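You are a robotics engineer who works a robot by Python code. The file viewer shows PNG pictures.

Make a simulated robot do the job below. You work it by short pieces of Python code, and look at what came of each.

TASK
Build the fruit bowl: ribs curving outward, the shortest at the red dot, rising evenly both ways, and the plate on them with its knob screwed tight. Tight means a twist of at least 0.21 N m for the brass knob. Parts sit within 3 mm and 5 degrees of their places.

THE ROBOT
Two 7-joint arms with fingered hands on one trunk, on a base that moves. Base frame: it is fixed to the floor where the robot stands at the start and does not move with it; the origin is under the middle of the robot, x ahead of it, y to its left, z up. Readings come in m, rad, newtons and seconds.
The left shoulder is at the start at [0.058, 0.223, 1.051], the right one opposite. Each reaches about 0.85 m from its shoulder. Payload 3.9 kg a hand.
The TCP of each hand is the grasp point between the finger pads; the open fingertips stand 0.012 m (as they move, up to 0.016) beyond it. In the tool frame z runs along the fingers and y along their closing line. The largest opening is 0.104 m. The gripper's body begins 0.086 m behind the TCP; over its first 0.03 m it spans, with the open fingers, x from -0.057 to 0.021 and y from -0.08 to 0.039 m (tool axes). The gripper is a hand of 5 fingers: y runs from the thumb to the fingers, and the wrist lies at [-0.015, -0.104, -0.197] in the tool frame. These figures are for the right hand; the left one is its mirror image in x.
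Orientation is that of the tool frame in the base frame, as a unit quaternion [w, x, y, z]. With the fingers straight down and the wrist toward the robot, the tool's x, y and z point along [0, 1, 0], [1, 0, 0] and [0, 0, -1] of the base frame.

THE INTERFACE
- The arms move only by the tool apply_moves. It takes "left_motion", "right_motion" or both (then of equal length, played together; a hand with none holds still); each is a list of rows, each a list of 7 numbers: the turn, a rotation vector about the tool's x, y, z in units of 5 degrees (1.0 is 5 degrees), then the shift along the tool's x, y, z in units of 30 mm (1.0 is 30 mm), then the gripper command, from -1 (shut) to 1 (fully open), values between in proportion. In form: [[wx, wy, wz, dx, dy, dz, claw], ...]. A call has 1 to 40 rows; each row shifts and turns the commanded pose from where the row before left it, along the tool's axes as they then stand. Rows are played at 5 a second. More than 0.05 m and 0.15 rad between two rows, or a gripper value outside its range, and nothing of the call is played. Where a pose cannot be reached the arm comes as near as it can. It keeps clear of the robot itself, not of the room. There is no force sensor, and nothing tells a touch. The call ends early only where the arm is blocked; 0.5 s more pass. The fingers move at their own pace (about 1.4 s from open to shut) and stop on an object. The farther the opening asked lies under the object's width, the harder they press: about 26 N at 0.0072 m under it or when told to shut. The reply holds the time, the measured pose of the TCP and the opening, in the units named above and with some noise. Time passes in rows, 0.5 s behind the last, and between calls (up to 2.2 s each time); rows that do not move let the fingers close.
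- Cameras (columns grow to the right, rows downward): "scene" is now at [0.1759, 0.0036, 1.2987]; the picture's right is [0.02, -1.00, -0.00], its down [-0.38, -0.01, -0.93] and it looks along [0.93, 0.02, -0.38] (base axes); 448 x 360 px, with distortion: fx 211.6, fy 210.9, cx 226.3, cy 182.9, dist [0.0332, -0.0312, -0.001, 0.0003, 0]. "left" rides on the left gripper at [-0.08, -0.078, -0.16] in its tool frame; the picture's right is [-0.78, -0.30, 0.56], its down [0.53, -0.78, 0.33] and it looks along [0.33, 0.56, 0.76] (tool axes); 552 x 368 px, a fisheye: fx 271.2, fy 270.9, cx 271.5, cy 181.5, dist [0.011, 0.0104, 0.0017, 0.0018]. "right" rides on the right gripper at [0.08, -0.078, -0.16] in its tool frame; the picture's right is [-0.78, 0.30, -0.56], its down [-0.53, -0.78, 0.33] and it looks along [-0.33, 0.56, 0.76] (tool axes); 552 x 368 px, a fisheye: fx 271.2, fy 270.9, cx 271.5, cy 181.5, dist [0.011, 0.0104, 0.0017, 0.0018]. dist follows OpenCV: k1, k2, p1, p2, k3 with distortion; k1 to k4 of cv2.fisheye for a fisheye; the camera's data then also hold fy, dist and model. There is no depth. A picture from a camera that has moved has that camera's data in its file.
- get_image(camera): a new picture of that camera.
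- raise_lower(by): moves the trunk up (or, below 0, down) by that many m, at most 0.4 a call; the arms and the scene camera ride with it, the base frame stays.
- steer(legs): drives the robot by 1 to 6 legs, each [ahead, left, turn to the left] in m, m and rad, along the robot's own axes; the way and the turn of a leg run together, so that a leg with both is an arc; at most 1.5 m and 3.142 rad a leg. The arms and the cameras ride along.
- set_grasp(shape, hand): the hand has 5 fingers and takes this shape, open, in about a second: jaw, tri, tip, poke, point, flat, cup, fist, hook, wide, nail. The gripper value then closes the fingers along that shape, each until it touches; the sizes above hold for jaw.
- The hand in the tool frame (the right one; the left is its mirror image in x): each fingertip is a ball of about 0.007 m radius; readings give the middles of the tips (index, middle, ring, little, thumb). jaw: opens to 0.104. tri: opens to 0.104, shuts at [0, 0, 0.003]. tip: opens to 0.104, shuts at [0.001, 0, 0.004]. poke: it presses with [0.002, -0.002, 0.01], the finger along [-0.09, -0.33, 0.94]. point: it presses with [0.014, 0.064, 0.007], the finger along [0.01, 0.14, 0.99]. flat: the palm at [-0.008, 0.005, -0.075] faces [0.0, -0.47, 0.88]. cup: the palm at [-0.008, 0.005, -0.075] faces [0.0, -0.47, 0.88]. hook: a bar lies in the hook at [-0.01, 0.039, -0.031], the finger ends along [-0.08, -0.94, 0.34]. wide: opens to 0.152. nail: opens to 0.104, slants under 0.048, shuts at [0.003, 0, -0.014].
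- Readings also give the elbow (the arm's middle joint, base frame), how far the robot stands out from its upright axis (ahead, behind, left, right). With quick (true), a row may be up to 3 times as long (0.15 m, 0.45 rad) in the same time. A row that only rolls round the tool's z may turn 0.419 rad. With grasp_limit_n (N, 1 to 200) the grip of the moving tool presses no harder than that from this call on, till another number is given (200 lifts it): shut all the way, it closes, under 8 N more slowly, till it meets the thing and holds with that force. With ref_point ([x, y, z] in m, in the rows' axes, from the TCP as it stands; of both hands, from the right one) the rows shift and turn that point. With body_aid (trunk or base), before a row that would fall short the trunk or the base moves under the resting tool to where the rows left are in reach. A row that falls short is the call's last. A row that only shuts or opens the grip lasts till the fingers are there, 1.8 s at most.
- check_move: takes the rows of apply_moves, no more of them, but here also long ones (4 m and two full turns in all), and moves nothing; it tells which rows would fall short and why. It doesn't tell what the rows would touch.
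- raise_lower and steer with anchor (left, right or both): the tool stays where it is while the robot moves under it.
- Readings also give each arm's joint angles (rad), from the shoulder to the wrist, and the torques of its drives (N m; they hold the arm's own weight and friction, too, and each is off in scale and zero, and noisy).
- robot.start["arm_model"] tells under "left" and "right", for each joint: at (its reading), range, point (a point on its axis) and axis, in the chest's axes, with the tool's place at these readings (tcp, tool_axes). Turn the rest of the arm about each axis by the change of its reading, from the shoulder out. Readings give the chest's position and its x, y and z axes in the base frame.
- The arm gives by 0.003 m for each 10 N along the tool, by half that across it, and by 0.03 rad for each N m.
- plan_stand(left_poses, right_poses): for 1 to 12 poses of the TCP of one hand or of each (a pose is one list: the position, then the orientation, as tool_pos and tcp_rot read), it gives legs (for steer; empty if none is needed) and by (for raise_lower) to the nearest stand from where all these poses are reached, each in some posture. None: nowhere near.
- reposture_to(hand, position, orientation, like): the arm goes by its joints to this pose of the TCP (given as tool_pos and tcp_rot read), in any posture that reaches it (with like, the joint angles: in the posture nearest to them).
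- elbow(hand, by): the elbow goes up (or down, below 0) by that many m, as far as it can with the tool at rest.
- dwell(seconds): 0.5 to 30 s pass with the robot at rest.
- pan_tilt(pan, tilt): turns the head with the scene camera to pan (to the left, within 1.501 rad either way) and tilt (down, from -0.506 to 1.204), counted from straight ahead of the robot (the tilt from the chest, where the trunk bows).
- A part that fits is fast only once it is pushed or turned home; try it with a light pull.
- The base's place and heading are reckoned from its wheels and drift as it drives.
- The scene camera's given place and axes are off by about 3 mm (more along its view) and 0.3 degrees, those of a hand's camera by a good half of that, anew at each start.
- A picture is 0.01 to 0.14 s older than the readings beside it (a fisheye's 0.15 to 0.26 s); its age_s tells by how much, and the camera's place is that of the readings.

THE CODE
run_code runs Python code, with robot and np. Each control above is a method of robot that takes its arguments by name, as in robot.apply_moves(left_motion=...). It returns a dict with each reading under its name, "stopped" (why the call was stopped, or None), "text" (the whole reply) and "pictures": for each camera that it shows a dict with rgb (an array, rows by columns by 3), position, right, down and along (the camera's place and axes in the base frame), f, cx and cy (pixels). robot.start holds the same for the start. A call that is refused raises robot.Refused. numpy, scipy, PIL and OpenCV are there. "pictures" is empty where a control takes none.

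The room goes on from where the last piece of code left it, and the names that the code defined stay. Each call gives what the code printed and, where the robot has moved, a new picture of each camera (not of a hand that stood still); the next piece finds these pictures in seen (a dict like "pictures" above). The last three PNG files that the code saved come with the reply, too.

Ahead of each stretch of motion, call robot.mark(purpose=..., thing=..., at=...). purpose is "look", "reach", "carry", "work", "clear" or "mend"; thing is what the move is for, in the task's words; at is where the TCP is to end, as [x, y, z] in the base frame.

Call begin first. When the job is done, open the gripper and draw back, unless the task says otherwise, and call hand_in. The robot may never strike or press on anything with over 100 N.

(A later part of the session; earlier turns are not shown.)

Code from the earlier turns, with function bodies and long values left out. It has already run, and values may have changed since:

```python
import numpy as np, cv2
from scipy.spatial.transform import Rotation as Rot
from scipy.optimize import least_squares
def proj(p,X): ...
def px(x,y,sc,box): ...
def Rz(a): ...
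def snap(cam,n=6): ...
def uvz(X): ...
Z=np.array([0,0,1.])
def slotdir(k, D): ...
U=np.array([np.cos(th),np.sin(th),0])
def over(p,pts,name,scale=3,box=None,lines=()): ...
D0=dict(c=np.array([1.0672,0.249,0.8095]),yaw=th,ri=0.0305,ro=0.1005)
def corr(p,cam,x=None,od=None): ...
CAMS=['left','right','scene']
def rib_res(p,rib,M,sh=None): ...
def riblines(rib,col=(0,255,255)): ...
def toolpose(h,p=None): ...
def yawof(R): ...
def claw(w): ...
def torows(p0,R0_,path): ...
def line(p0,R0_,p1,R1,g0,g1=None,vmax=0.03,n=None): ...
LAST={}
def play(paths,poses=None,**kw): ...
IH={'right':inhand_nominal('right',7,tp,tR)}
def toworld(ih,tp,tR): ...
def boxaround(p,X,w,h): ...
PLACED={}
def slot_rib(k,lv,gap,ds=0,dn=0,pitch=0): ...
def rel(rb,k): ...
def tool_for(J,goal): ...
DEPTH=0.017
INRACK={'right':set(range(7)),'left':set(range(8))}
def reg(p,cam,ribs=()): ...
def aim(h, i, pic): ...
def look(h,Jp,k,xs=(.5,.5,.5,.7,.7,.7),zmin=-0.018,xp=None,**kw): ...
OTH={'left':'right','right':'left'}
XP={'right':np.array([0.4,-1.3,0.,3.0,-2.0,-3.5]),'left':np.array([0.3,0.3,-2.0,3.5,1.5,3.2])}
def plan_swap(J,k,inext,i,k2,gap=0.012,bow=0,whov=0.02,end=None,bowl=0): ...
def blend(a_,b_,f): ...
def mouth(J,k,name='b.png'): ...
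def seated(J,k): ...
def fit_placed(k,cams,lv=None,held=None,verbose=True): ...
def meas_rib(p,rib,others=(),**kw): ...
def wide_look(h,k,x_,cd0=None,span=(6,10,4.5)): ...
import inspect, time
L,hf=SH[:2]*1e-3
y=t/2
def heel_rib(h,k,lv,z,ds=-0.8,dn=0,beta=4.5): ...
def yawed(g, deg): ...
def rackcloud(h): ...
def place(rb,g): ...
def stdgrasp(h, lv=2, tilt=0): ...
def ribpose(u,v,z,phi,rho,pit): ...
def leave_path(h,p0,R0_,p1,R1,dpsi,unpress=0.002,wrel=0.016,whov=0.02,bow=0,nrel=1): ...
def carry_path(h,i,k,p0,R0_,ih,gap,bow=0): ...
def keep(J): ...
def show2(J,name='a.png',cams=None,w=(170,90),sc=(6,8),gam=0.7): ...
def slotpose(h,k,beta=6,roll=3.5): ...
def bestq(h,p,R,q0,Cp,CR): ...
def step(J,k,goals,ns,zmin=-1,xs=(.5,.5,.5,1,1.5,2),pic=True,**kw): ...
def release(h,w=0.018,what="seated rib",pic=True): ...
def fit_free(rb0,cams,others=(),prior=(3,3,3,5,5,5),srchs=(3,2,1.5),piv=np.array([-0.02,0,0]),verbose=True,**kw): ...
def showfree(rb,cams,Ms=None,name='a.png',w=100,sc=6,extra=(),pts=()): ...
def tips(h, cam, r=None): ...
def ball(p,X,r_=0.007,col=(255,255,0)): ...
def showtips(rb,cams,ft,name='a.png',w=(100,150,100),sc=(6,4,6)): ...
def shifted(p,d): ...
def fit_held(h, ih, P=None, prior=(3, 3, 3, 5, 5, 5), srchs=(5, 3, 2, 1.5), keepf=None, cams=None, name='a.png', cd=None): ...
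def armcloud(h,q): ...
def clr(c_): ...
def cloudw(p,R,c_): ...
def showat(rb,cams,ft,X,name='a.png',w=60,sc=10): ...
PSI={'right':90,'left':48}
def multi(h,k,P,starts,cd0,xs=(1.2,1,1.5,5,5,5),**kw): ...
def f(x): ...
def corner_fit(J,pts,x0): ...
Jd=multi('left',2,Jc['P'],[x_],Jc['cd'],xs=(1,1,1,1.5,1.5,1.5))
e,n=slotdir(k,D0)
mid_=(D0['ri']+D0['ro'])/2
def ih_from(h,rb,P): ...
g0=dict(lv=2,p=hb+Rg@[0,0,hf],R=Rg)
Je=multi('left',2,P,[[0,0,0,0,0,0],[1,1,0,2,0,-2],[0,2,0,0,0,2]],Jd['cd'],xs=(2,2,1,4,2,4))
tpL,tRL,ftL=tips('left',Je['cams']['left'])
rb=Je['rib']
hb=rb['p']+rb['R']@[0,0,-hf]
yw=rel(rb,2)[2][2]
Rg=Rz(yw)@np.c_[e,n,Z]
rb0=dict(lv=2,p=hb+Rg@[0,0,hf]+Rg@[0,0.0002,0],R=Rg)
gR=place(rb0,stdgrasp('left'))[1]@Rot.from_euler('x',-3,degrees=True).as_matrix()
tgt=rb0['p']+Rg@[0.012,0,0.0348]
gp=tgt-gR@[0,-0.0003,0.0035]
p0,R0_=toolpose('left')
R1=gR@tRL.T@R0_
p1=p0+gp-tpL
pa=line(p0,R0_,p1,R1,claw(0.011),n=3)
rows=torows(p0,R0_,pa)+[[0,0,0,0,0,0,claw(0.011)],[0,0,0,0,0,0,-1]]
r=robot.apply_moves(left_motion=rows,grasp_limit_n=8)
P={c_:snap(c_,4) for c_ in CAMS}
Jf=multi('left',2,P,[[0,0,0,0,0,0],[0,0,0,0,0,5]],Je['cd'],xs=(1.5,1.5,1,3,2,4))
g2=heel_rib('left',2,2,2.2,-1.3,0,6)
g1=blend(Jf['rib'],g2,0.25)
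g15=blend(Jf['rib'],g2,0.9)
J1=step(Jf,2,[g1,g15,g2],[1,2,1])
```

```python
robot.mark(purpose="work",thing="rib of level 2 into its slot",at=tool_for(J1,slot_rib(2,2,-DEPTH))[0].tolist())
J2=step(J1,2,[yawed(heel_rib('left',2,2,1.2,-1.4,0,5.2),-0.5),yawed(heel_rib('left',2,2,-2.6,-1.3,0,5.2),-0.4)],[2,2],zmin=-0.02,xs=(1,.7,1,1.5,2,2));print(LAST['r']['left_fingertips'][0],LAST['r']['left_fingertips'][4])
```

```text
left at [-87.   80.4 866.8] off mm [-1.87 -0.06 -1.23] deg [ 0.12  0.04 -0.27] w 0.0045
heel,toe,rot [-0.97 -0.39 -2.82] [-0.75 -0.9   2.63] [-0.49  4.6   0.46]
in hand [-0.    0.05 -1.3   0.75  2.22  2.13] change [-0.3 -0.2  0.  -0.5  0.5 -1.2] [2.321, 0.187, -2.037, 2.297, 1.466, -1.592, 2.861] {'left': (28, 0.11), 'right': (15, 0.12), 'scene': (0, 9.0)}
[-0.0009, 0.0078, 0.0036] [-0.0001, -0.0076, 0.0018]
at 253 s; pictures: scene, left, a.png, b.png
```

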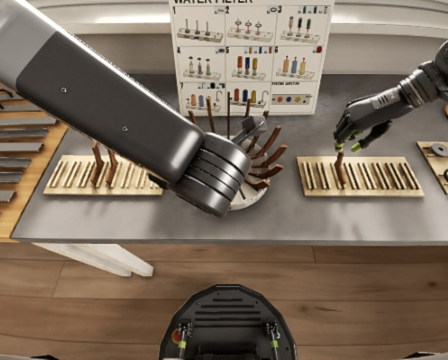

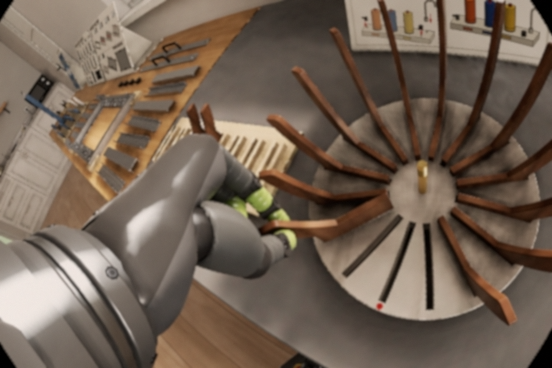

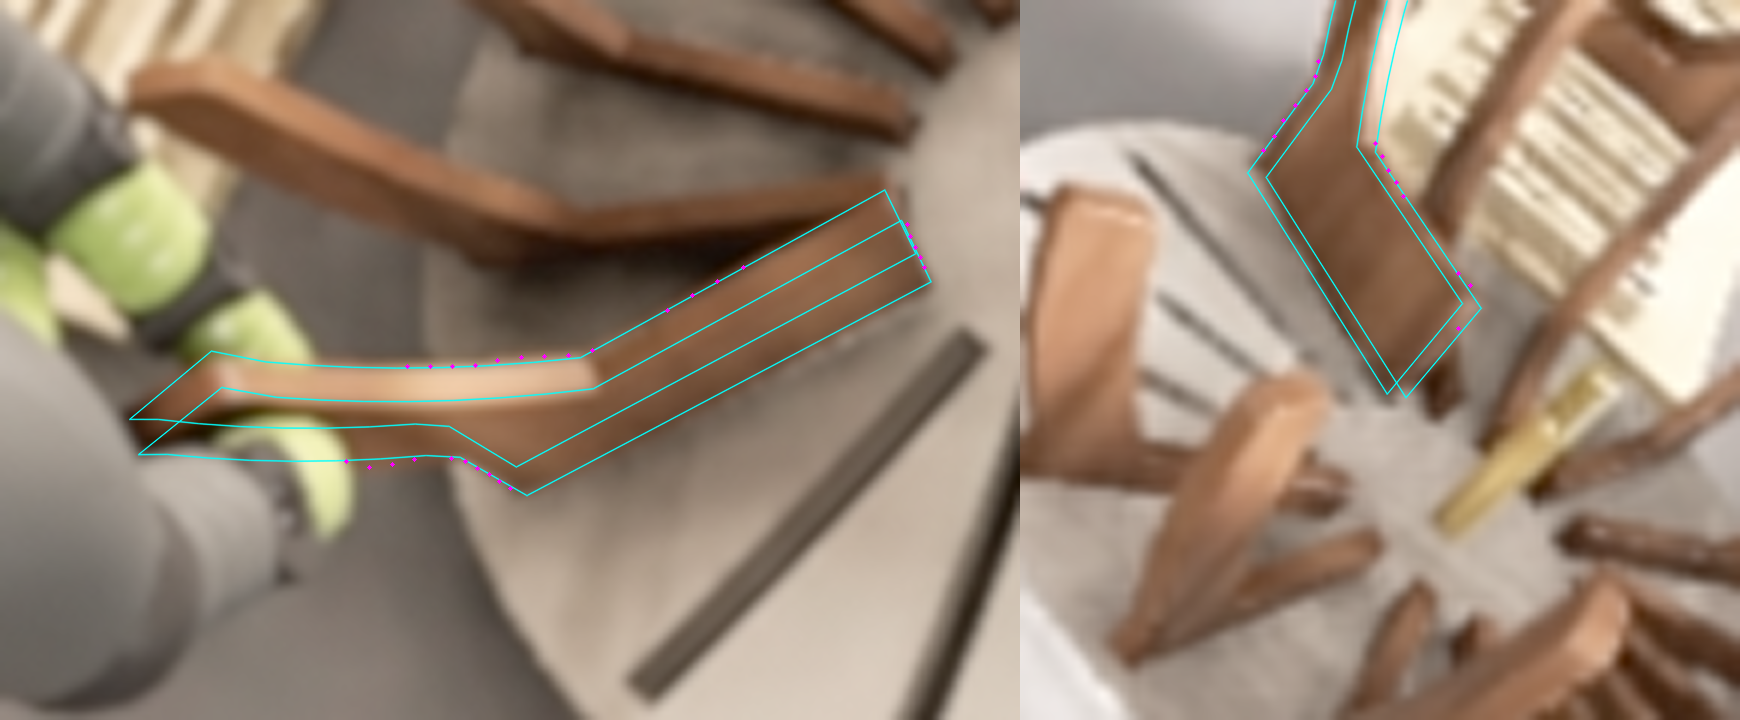

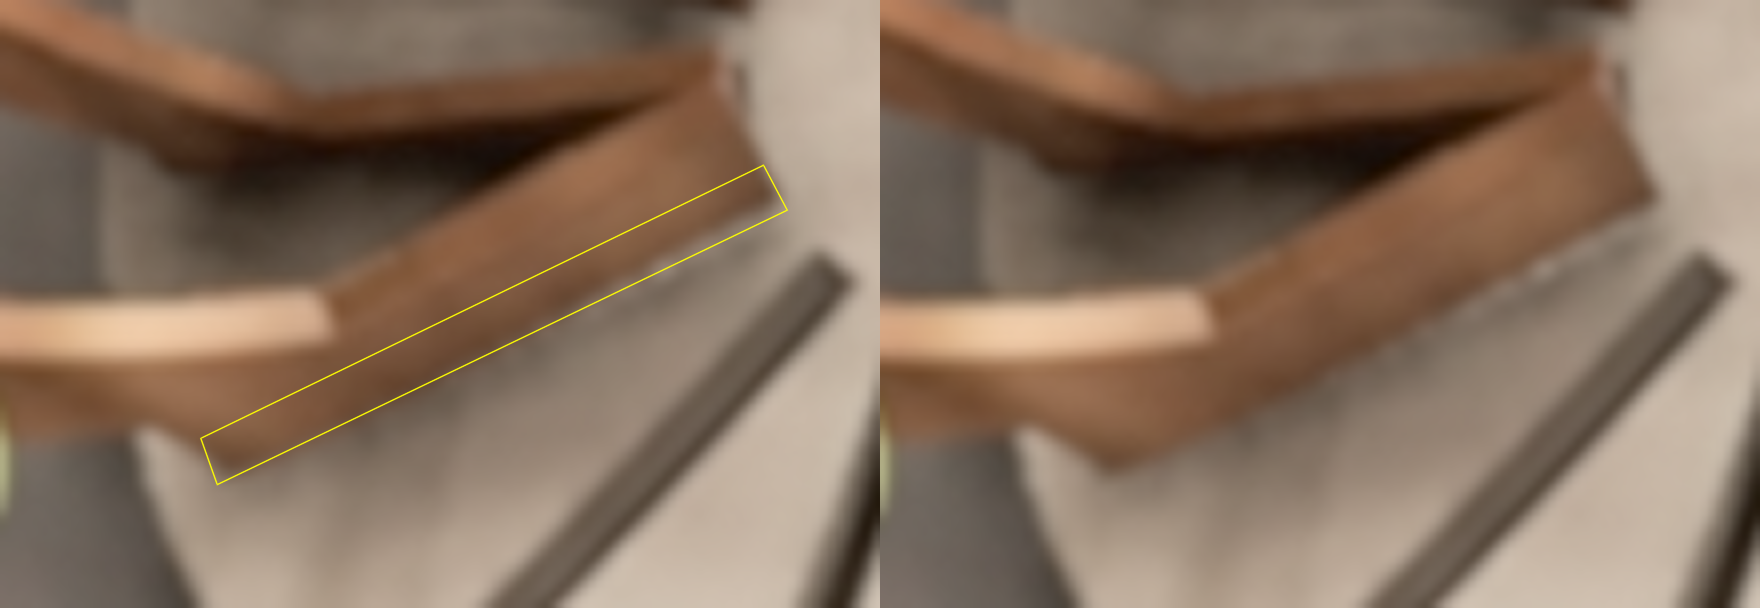

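```python
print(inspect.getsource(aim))
def seat2(J,k,i,w0=0.02,lim=8):
    h=J['h'];o=OTH[h];lv=J['ih']['lv'];pa={h:[]};po={h:(J['tp'],J['tR'])};p0,R0_=po[h];be=rel(J['rib'],k)[2][1]
    for g,n in((heel_rib(h,k,lv,-9.5,-0.4,0,be*0.65),3),(heel_rib(h,k,lv,-19.3,-0.1,0,-0.4),3)):
        p1,R1=tool_for(J,g);pa[h]+=[(p0+(p1-p0)*s,Rot.from_rotvec(Rot.from_matrix(R1@R0_.T).as_rotvec()*s).as_matrix()@R0_,-1) for s in np.arange(1,n+1)/n];p0,R0_=p1,R1
    pa[h]+=[pa[h][-1]]*2
    if i is not None:
        gp,gR,IH[o]=aim(o,i,J['P'][o]);po[o]=toolpose(o,J['P'][o]);pa[o]=line(*po[o],gp,gR,claw(w0),claw(0.016),n=5)+[(gp,gR,claw(0.016))]*3
    robot.mark(purpose="work",thing="rib of level %d home in its slot"%lv,at=p1.tolist())
    r=play(pa,po,grasp_limit_n=lim)
    J2=look(h,J,k,zmin=-0.003,xs=(1.2,.7,2,1.5,2,1.5),verbose=False);print('in hand',np.round(J2['x'],2),'seated',seated(J2,k));show2(J2)
    return J2
def check_grasp(o,i,P,name='b.png'):   # where do the open fingertips stand on the rack rib?
    gp,gR,ih=aim(o,i,P[o]);tp,tR=toolpose(o,P[o]);print('grasp error (tool axes, mm)',np.round((tp-gp)@tR*1e3,1))
    p=corr(P[o],o);rb=toworld(dict(ih,p=ih['p']+[0,-0.001,0]),gp,gR);ft=tp+np.array(LAST['r'][o+'_fingertips'])[[0,4]]@tR.T
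    over(dict(p,rgb=255*(np.clip(p['rgb'],0,255)/255)**0.7),[],name,8,boxaround(p,rb['p']+rb['R']@[-0.015,0,0.005],160,100),riblines(rb)+[ball(p,x_) for x_ in ft]);return gp,gR,ih
J3=seat2(J2,2,2);G=check_grasp('right',2,J3['P'])
```

```text
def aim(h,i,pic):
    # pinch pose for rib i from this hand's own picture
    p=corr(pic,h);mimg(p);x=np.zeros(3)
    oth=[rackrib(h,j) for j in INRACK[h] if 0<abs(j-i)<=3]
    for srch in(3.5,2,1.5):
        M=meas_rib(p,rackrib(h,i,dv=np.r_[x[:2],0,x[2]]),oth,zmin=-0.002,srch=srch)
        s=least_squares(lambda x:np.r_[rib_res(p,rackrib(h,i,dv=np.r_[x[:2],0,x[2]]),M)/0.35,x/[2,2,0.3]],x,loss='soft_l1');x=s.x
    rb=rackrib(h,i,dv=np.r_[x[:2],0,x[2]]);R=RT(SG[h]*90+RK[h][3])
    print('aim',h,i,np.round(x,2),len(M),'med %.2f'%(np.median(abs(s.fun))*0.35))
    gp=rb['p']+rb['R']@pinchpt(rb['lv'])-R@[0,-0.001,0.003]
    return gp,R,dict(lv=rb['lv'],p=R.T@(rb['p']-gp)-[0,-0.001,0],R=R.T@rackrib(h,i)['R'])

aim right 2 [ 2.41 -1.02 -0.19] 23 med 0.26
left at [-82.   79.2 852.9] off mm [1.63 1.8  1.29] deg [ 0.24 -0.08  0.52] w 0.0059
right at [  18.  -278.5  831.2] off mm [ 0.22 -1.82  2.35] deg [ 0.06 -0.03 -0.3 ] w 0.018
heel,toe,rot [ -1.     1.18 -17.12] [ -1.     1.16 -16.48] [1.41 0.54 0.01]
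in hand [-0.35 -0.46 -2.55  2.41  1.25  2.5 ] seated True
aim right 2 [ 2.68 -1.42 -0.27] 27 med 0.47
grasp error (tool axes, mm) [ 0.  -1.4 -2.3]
at 255 s; pictures: scene, right, left, a.png, b.png
```

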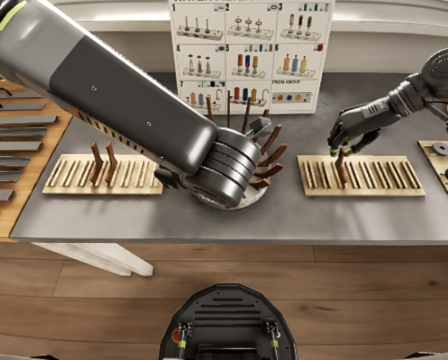

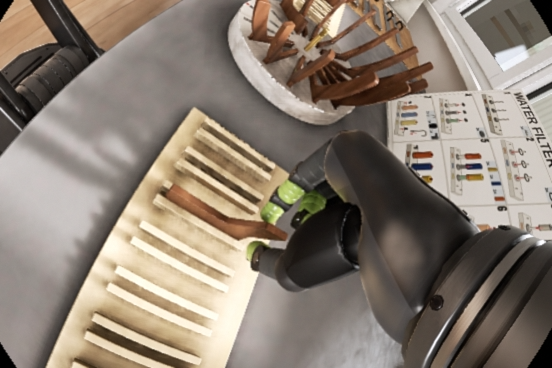

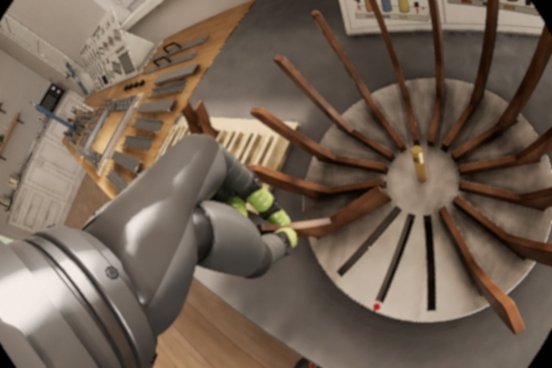

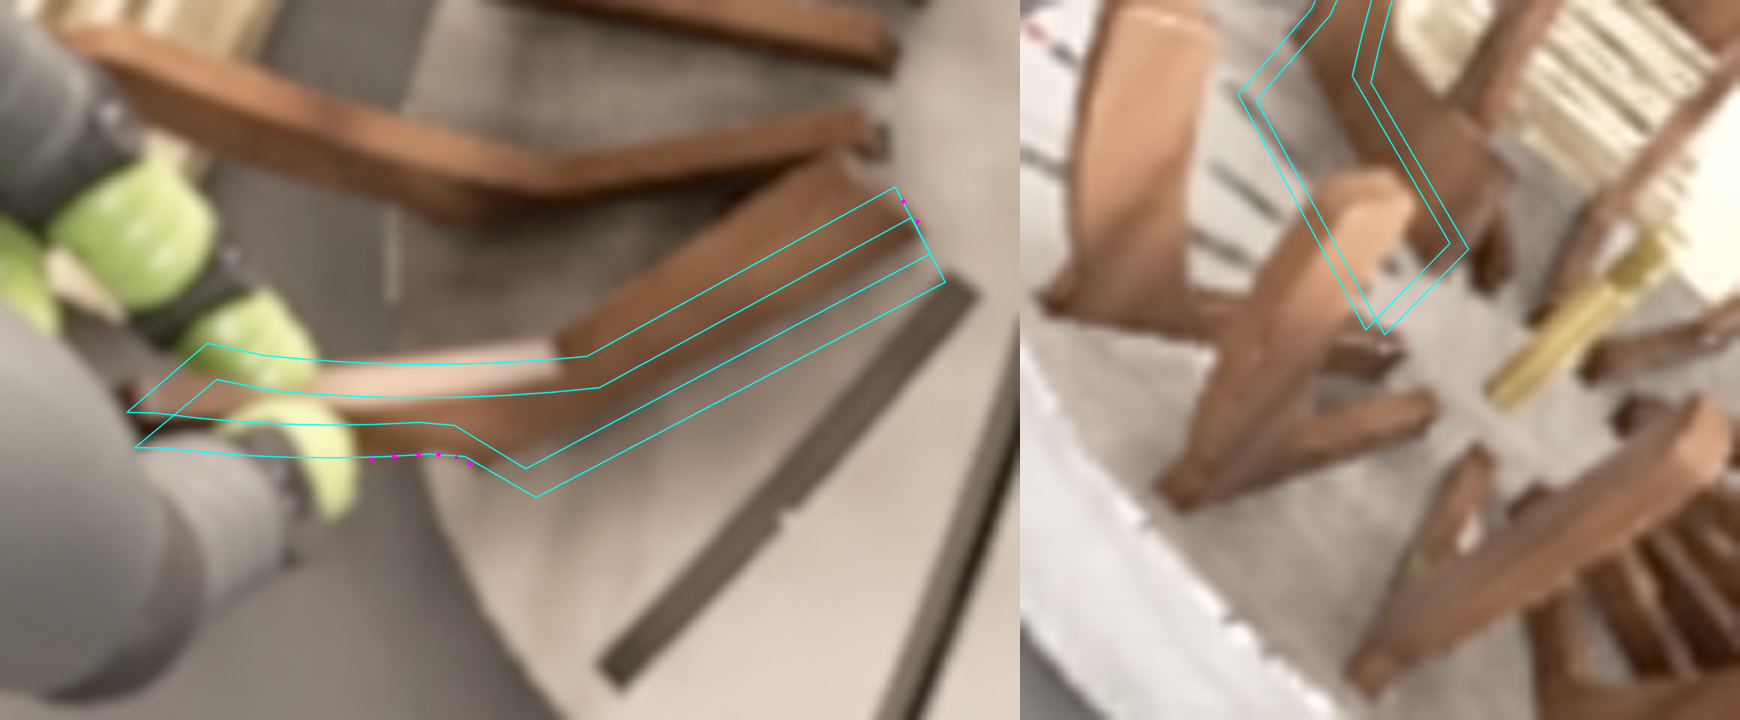

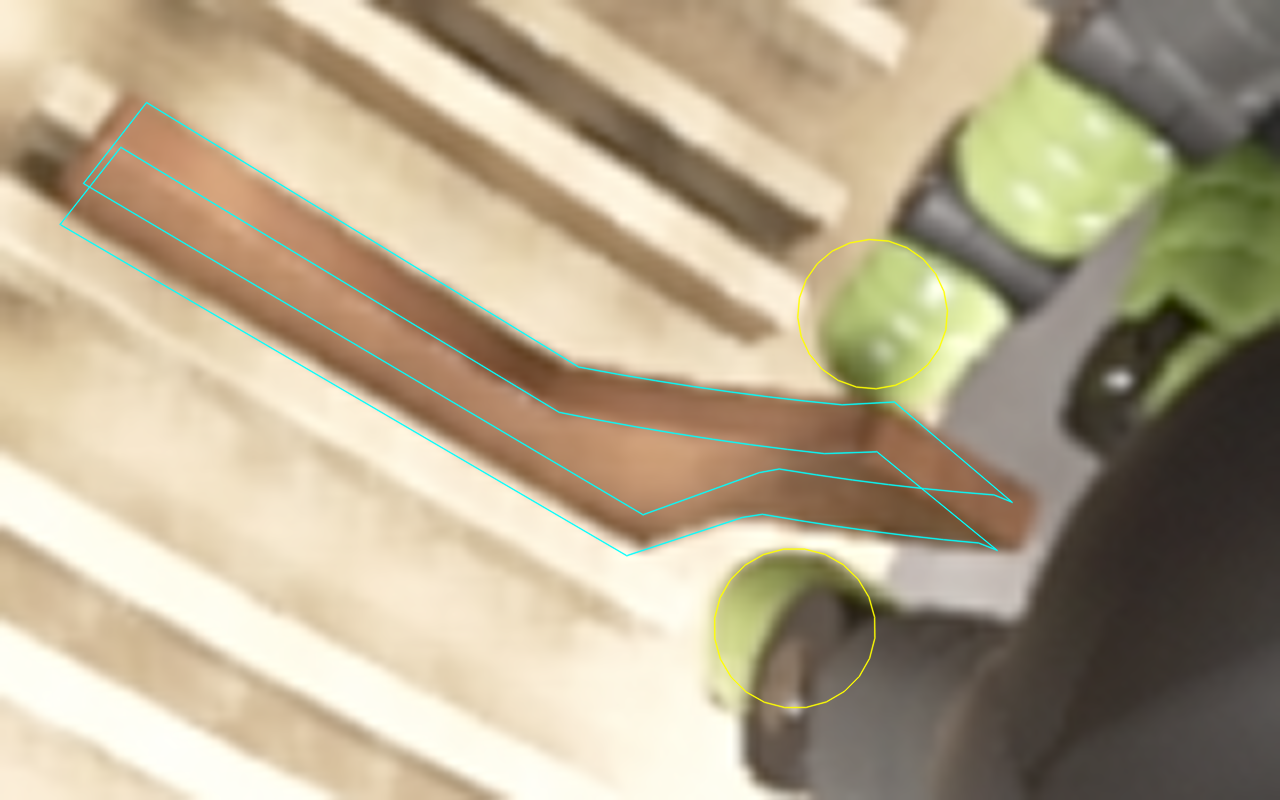

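```python
x_=corner_fit(J3,[(555,338,[-0.021,-y,0]),(562,375,[-0.021,y,0]),(838,143,[-L,-y,0]),(915,228,[-L,y,-hf]),(500,450,[0,y,-hf]),(1293,40,[0,y,-hf]),(1510,165,[-L,-y,0]),(1440,275,[-L,y,-hf])],[0,0,-12,0,0,0])
J4=multi('left',2,J3['P'],[x_,[0,0,-13,0,2,2]],J2['cd'],xs=(3,2,5,3,3,3),zmin=-0.02);show2(J4);mouth(J4,2)
print('tips in rib frame',np.round((np.array(LAST['r']['left_fingertips'])[[0,4]]-J4['ih']['p'])@J4['ih']['R']*1e3,1),LAST['r']['left_fingertips'][0],LAST['r']['left_fingertips'][4],LAST['r']['left_joint torques'])
```

```text
[  5.3  -5.3 -11.2  -6.9  -4.9   2.7] [-2.9 -0.1 -1.6 -0.6  2.5  1.   0.1 -1.2  0.6  0.9 -1.2  3.2  1.3  1.3 -0.7 -0.1  1.6 -1.6 -3.4]
[  5.3  -5.3 -11.2  -6.9  -4.9   2.7] [ 8.5 -3.2 -5.8 -3.6 -6.9  0.7] 13 {'left': (17, 0.17), 'right': (6, 0.28), 'scene': (0, 9.0)} [ -0.49  -2.34 -11.6 ] [ 0.32 -3.66 -1.26] [-4.71  8.7   1.48]
[0, 0, -13, 0, 2, 2] [ 2.2 -2.5 -9.3  1.6 -1.6 -2.4] 22 {'left': (22, 0.15), 'right': (4, 0.31), 'scene': (0, 9.0)} [-1.39  1.74 -9.61] [-1.02 -3.95 -5.39] [0.59 3.59 4.79]
tips in rib frame [[ 8.3 -6.7 27.6]
 [ 9.7  4.9 28.1]] [-0.0017, 0.0048, 0.0024] [-0.0008, -0.0067, 0.001] [11.95, 0.74, 4.72, -1.7, -0.63, -0.6, -0.08]
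at 255 s; pictures: a.png, b.png
```

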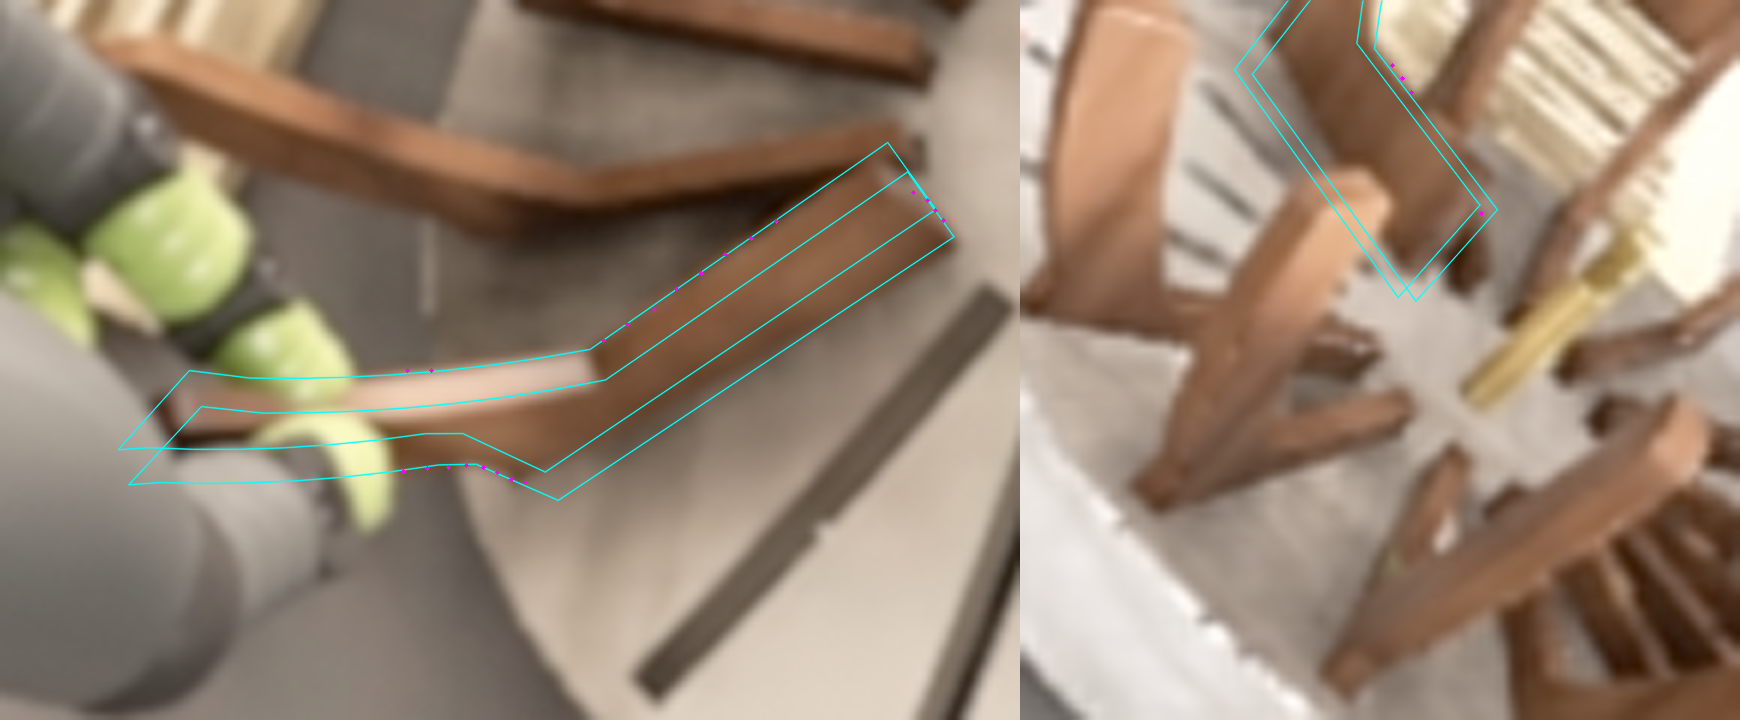

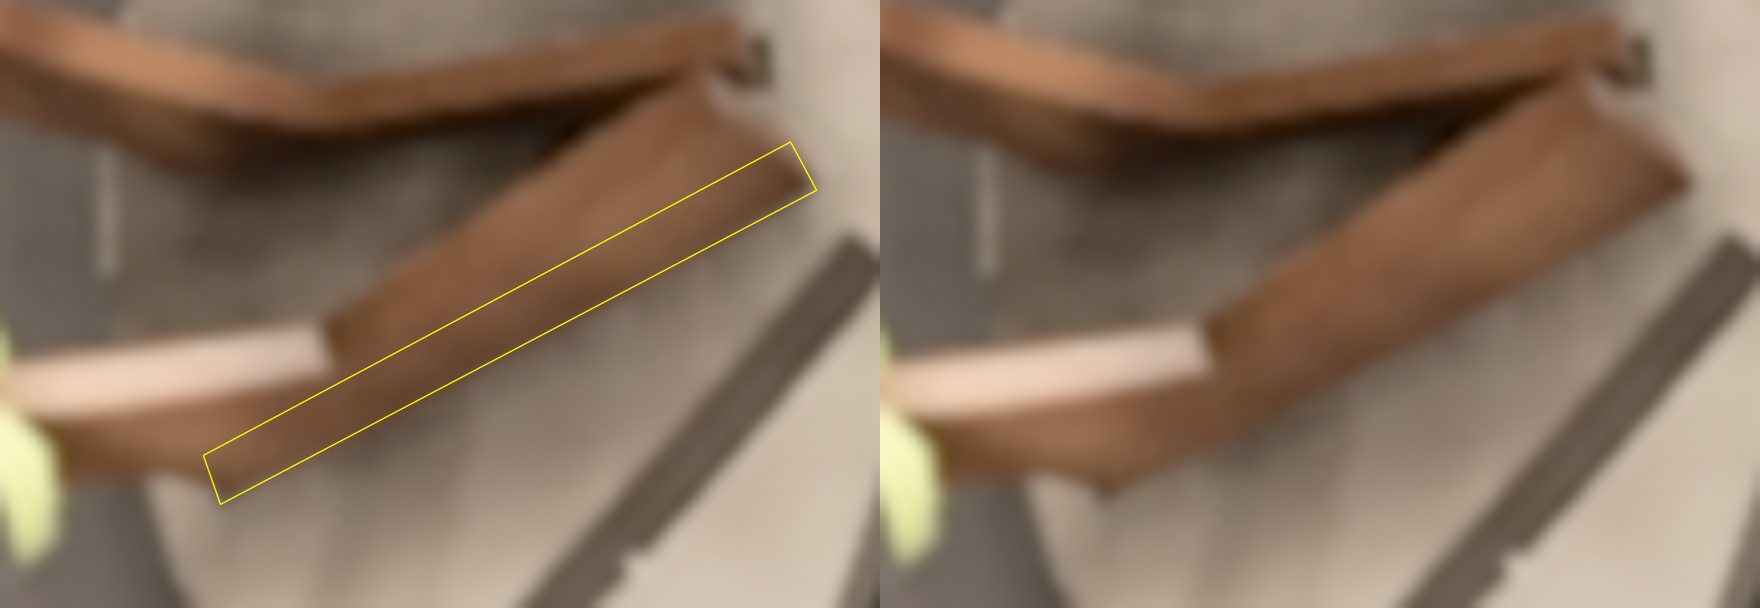

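```python
cl,cr=J4['cams']['left'],J4['cams']['right'];X=J4['rib']['p']+J4['rib']['R']@[-0.015,0,0.012];b0=boxaround(cl,X,170,120);b1=boxaround(cr,X,90,90)
ob=[(cl,px(592,347,6,b0),[-0.021,-y,0]),(cl,px(600,385,6,b0),[-0.021,y,0]),(cl,px(876,160,6,b0),[-L,-y,0]),(cl,px(952,248,6,b0),[-L,y,-hf]),(cr,px(1410-1020,278,8,b1),[-L,0,-hf]),(cr,px(1487-1020,168,8,b1),[-L,-y,0]),(cr,px(1388-1020,50,8,b1),[-0.021,-y,0])]
def inslot(x,k=2,lv=2):
    g=slot_rib(k,lv,x[0]*1e-3,x[1]*1e-3,x[3]*1e-3,x[2]);hb=g['p']+g['R']@[0,0,-hf];Q=Rot.from_rotvec(np.radians(x[4])*slotdir(k,D0)[0]).as_matrix();return dict(lv=lv,p=hb+Q@(g['p']-hb),R=Q@g['R'])
s=least_squares(lambda x:np.r_[np.concatenate([proj(p,inslot(x)['p']+inslot(x)['R']@q)-uv for p,uv,q in ob])/0.6,x[3]/0.4,x[4]/2],np.array([-12,-1,10,0,0.]));print(np.round(s.x,1),np.round(s.fun*.6,1),*rel(inslot(s.x),2))
x=np.r_[s.x,0,0]
for srch in(2.5,1.5):
    Ms=[meas_rib(p,inslot(x),list(PLACED.values()),zmin=-0.012,zmax=0.016,srch=srch,step=0.003) for p in(cl,cr)]
    x=least_squares(lambda x:np.r_[np.concatenate([(rib_res(p,inslot(x),M)+x[5+i])/0.35 for i,(p,M) in enumerate(zip((cl,cr),Ms)) if len(M)]),np.concatenate([proj(p,inslot(x)['p']+inslot(x)['R']@q)-uv for p,uv,q in ob])/0.8,x[3]/0.4,x[4]/2,(x[5:]-0.2)/0.25],x,loss='cauchy').x
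rb=inslot(x);print(np.round(x,1),[len(M) for M in Ms],*rel(rb,2))
tpL,tRL,ftL=tips('left',cl);print('tips in rib frame',np.round((ftL[[0,4]]-rb['p'])@rb['R']*1e3,1))
show2(dict(J4,rib=rb,MR={'left':Ms[0],'right':Ms[1]}))
```

```text
[-11.6  -2.6   9.5  -0.2   0.2] [-1.8  1.  -1.1  0.1  0.7 -0.4  1.7 -0.6  0.1  0.3  1.1  1.7 -2.1 -0.7 -0.3  0.1] [ -2.61  -0.2  -11.63] [-1.67 -0.24 -0.38] [0.22 9.54 0.02]
[-13.2  -2.8  11.4   0.    1.2   0.2   0.1] [19, 9] [ -2.84   0.01 -13.2 ] [-1.5  -0.27  0.25] [ 1.2  11.43  0.12]
tips in rib frame [[ 2.3 -3.4 32.1]
 [ 2.7  8.2 32.6]]
at 255 s; pictures: a.png
```

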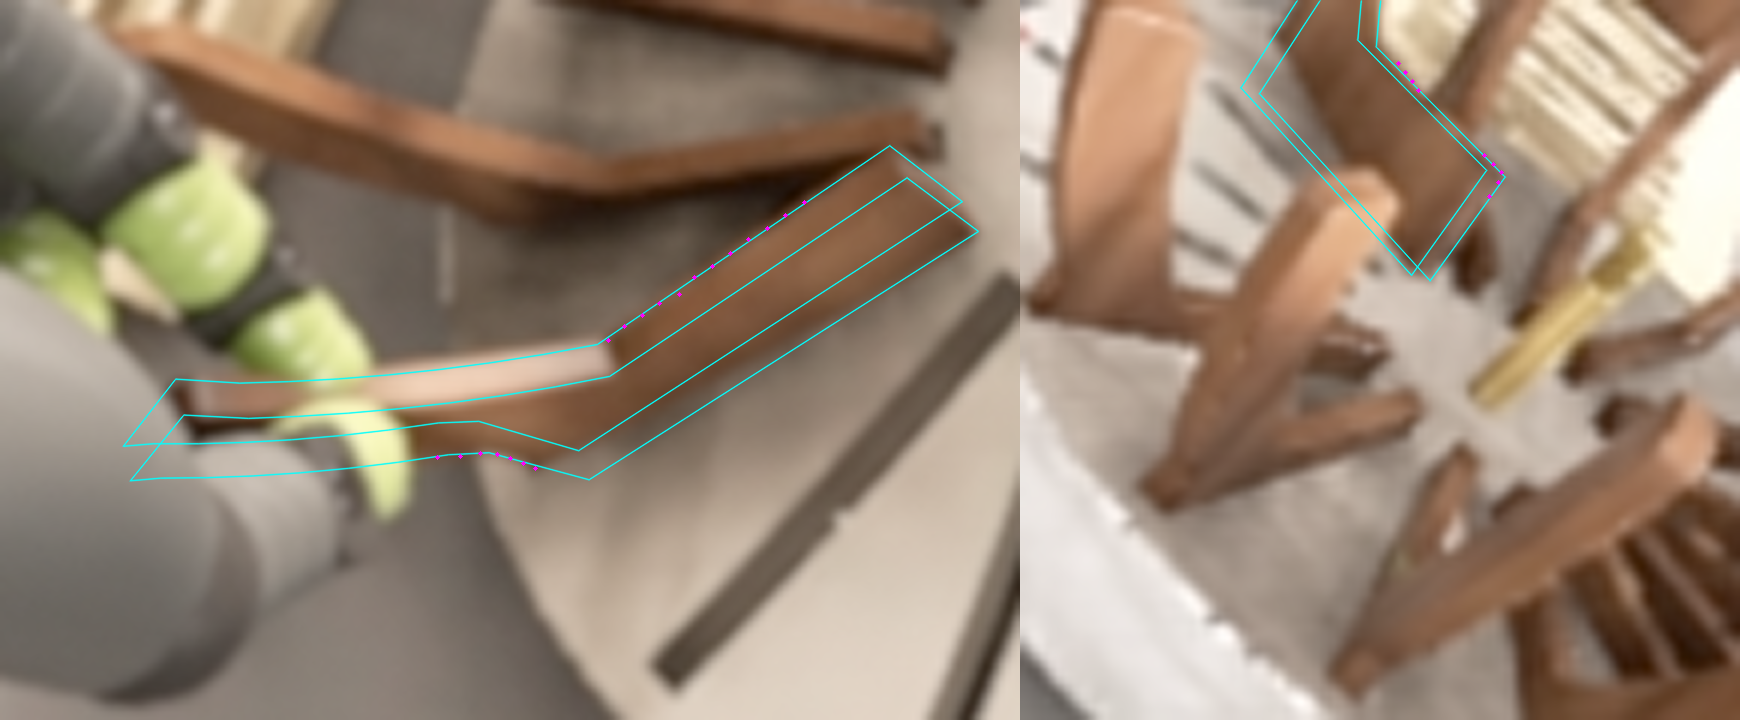

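```python
robot.mark(purpose="mend",thing="rib of level 2 with its toe caught on the slot's end",at=J4['tp'].tolist())
r=robot.apply_moves(left_motion=[[0,0,0,0,0,0,claw(0.014)]]);LAST['r']=r;print(r['left_fingertips'][0],r['left_fingertips'][4],r['left_width'])
P={c_:snap(c_,4) for c_ in CAMS};cl,cr=[reg(P[c_],c_,[rb]) for c_ in('left','right')]
def fit_inslot(k,lv,cams,x0,zmin=-0.012,zmax=0.03,srchs=(4,2.5,1.5)):
    x=np.r_[x0,[0.2]*len(cams)];x00=x.copy();f_=lambda x:inslot(x,k,lv)
    for srch in srchs:
        Ms=[meas_rib(p,f_(x),[o for j,o in PLACED.items() if j!=k],zmin=zmin,zmax=zmax,srch=srch,step=0.003) for p in cams]
        s=least_squares(lambda x:np.r_[np.concatenate([(rib_res(p,f_(x),M)+x[5+i])/0.35 for i,(p,M) in enumerate(zip(cams,Ms)) if len(M)]),(x[:3]-x00[:3])/[4,1.5,4],x[3]/0.4,x[4]/2,(x[5:]-0.2)/0.25],x,loss='cauchy');x=s.x
    print(np.round(x,1),[len(M) for M in Ms],'med %.2f'%(np.median(abs(s.fun))*.35),*rel(f_(x),k));return f_(x),Ms
rb,Ms=fit_inslot(2,2,[cl,cr],x[:5]);tpL,tRL,ftL=tips('left',cl);print('tips in rib frame',np.round((ftL[[0,4]]-rb['p'])@rb['R']*1e3,1))
show2(dict(J4,rib=rb,cams={'left':cl,'right':cr},MR={'left':Ms[0],'right':Ms[1]}))
```

```text
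[-0.0013, 0.0123, 0.0036] [-0.0007, -0.0132, 0.0024] 0.0119
[-18.   -0.3   0.6  -0.1   2.    0.6   0.2] [30, 0] med 0.18 [ -0.29  -0.12 -17.96] [ -0.29  -0.15 -17.31] [2.   0.55 0.01]
tips in rib frame [[ 10.7 -10.1  34. ]
 [ 10.3  15.4  32.6]]
at 257 s; pictures: scene, left, a.png
```

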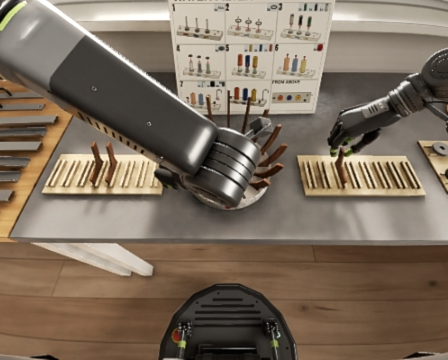

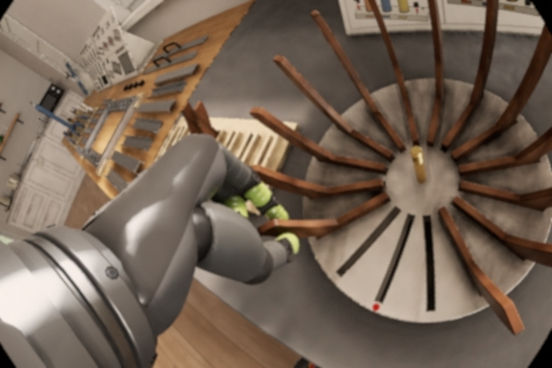

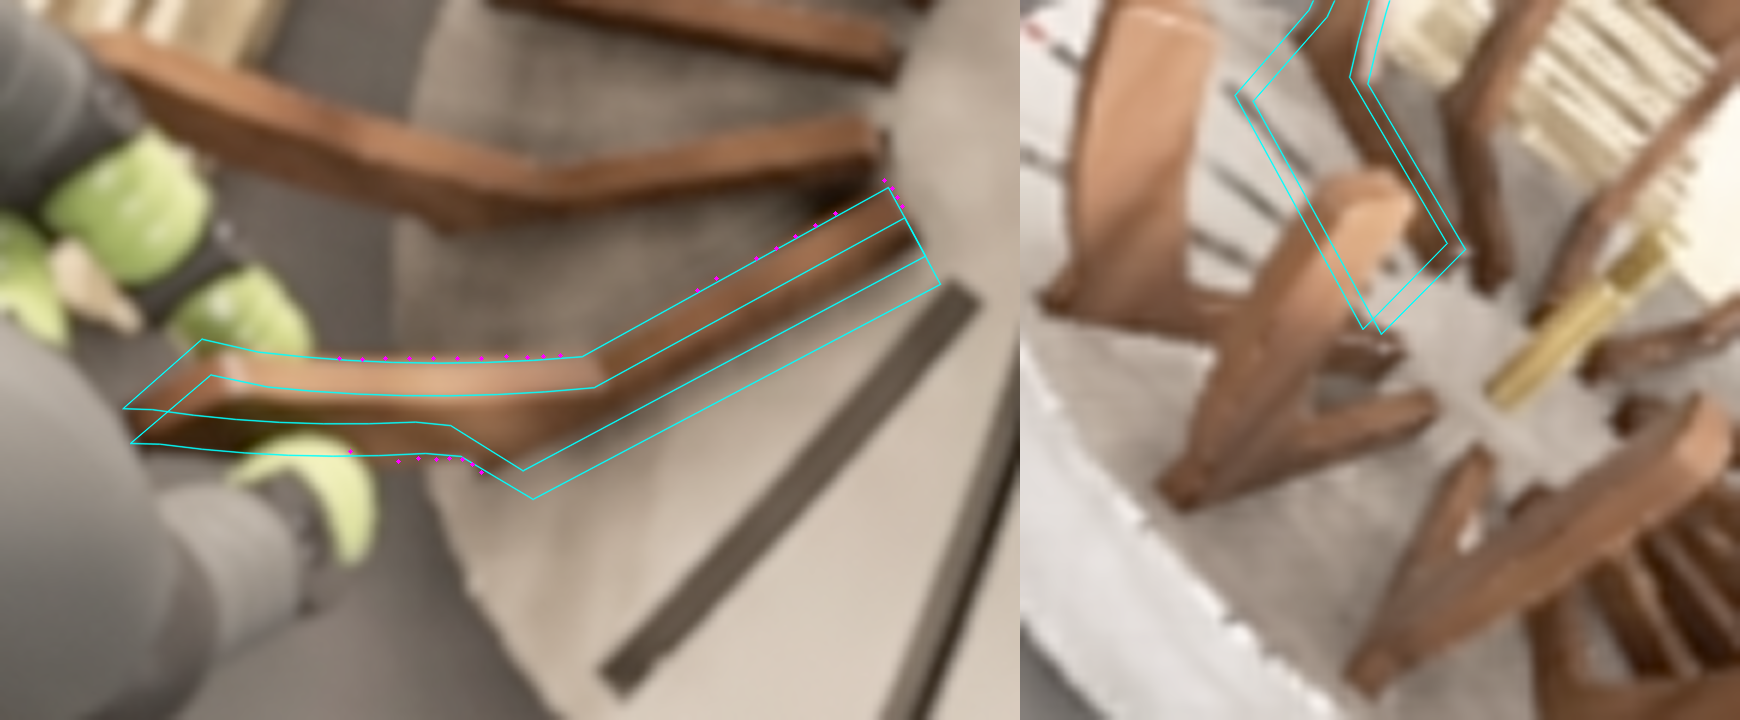

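```python
PLACED[2]=fit_placed(2,[cl,cr])
gp,gR,IH['right']=aim('right',2,P['right']);p0,R0_=toolpose('right',P['right']);print(np.round((p0-gp)@gR*1e3,1))
robot.mark(purpose="reach",thing="shortest rib",at=gp.tolist())
rows=torows(p0,R0_,[(gp+0.0004*U,gR,claw(0.016))]*2)+[[0,0,0,0,0,0,-1]]
r=robot.apply_moves(right_motion=rows,grasp_limit_n=9);LAST['r']=r;print(r['right_fingertips'][0],r['right_fingertips'][4],r['right_width'],r['right_joint angles'])
P={c_:snap(c_,3) for c_ in CAMS};G=check_grasp('right',2,P)
PSI['left']=yawof(toolpose('left')[1]);Js=dict(h='left',rib=PLACED[2])
for bw in(0,0.03):pa,po=plan_swap(Js,2,4,2,0,gap=0.014,bowl=bw)
```

```text
placed 2 shift [-1.1  0.   0.2] turn [ 0.7  0.2 -0. ] [43, 6] med 0.20
aim right 2 [ 2.67 -1.51 -0.24] 27 med 0.43
[-0.1 -1.4 -2.2]
[0.0022, 0.0064, 0.0039] [0.001, -0.0105, 0.0015] 0.0049 [2.135, 1.03, -2.201, 1.595, -0.709, 1.056, 1.78]
aim right 2 [-0.78 -0.82 -3.82] 21 med 0.32
grasp error (tool axes, mm) [-2.4 -1.   1.6]
leave rows 24 clear mm 7.6 own 11.5
carry rows 28 top 0.932 clear mm 12.6
delay 0 hands apart mm 174
every row is in reach
leave rows 24 clear mm 7.6 own 11.5
carry rows 28 top 0.932 clear mm 12.6
delay 0 hands apart mm 174
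every row is in reach
at 259 s; pictures: scene, right, b.png
```

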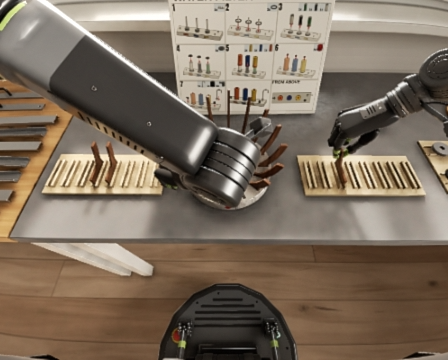

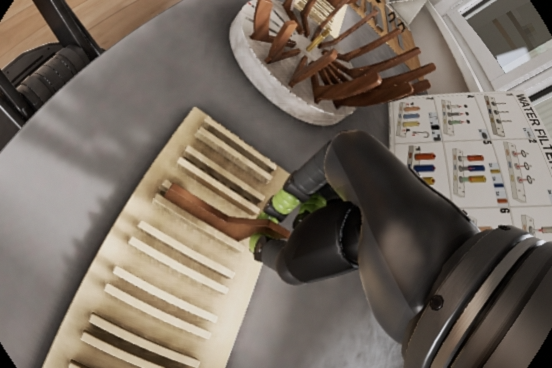

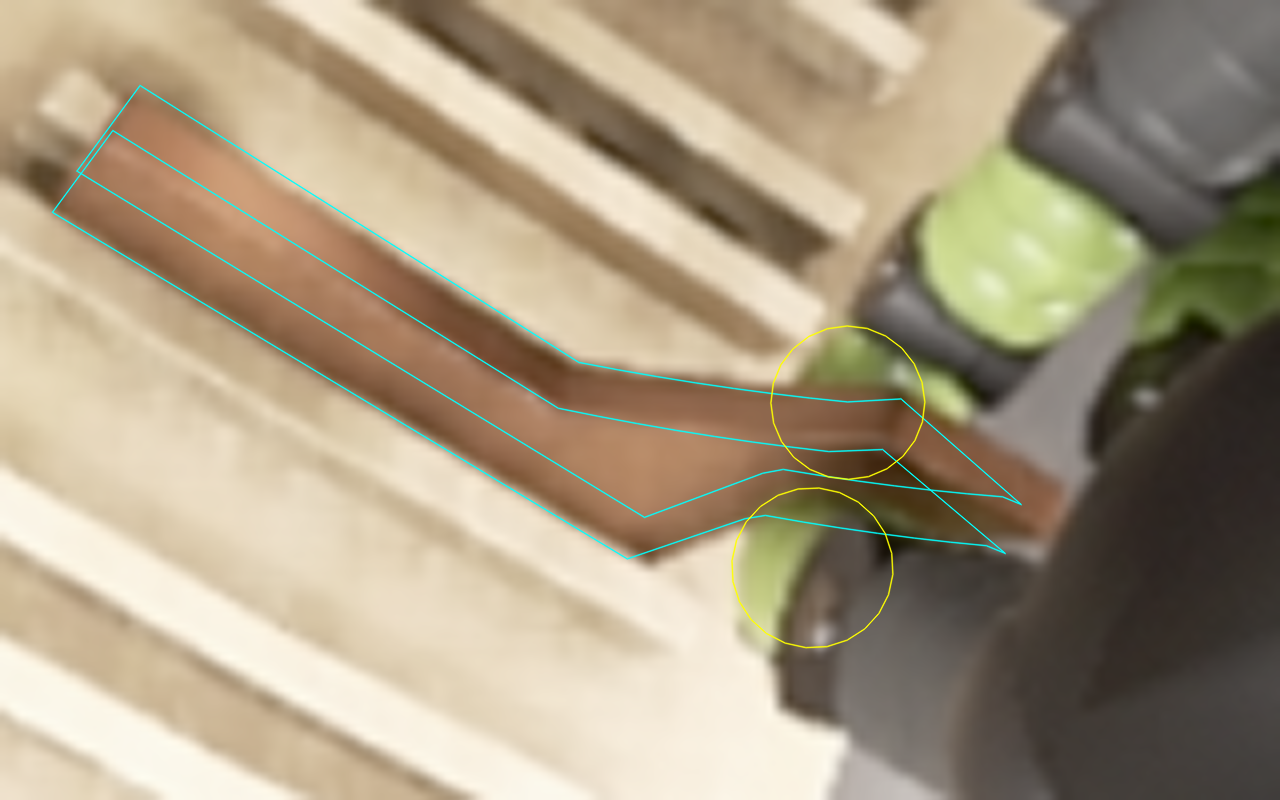

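```python
pa,po=plan_swap(Js,2,4,2,0,gap=0.014)
robot.mark(purpose="carry",thing="shortest rib, to the red dot",at=pa['right'][-1][0].tolist())
r=play(pa,po);INRACK['right'].discard(2);PSI={'left':-90,'right':270}
print(r['right_joint angles'],uvz(np.array(r['right_elbow'])),r['right_fingertips'][0],r['right_fingertips'][4],r['left_joint angles'])
Ja=wide_look('right',0,XP['right']*[1,1,1,1,1,0],span=(6,12,4.5));show2(Ja);PLACED[2]=fit_placed(2,list(Ja['cams'].values()),held=Ja['rib'])
```

```text
leave rows 24 clear mm 7.6 own 11.5
carry rows 28 top 0.932 clear mm 12.6
delay 0 hands apart mm 174
every row is in reach
left at [ 23.3 326.  874.7] off mm [-0.76 -0.66 -0.44] deg [-0.45 -0.1  -0.18] w 0.0193
right at [-103.8   -2.2  861.8] off mm [ 3.13  0.33 -1.31] deg [-0.17  0.39 -0.28] w 0.0041
[2.007, -0.086, -1.794, 1.754, -1.262, 1.993, 0.333] [-0.0975 -0.179   1.1306] [0.0022, 0.0064, 0.0039] [0.0002, -0.0088, 0.0013] [2.058, 1.098, -1.955, 1.463, 2.361, -1.312, -1.367]
coarse [ 1.2 -1.2 -2.2  2.5 -0.6 -3. ] 0.97
in hand [ 3.17 -0.8  -4.16  3.9  -2.08 -1.89]
  right d [ 2.34  0.22  0.56 -0.13  0.12  0.07] slots 12 rim 26 placed 128 rib 29 med 0.16 bias 0.23
  left d [ 1.26 -0.93  1.04 -0.03  0.03 -0.08] slots 0 rim 2 placed 56 rib 19 med 0.39 bias -0.49
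  scene d [ 0.39 -0.01  0.09 -0.    0.01  0.02] slots 0 rim 4 placed 55 rib 0 med 9.00 bias 0.00
heel,toe,rot [-7.94 -0.26 15.58] [-7.59  1.49 22.21] [-0.15  5.61 -1.47]
placed 2 shift [-0.1 -0.4 -0. ] turn [ 0.1 -1.4  0.4] [48, 40, 0] med 0.14
at 266 s; pictures: scene, right, left, a.png
```

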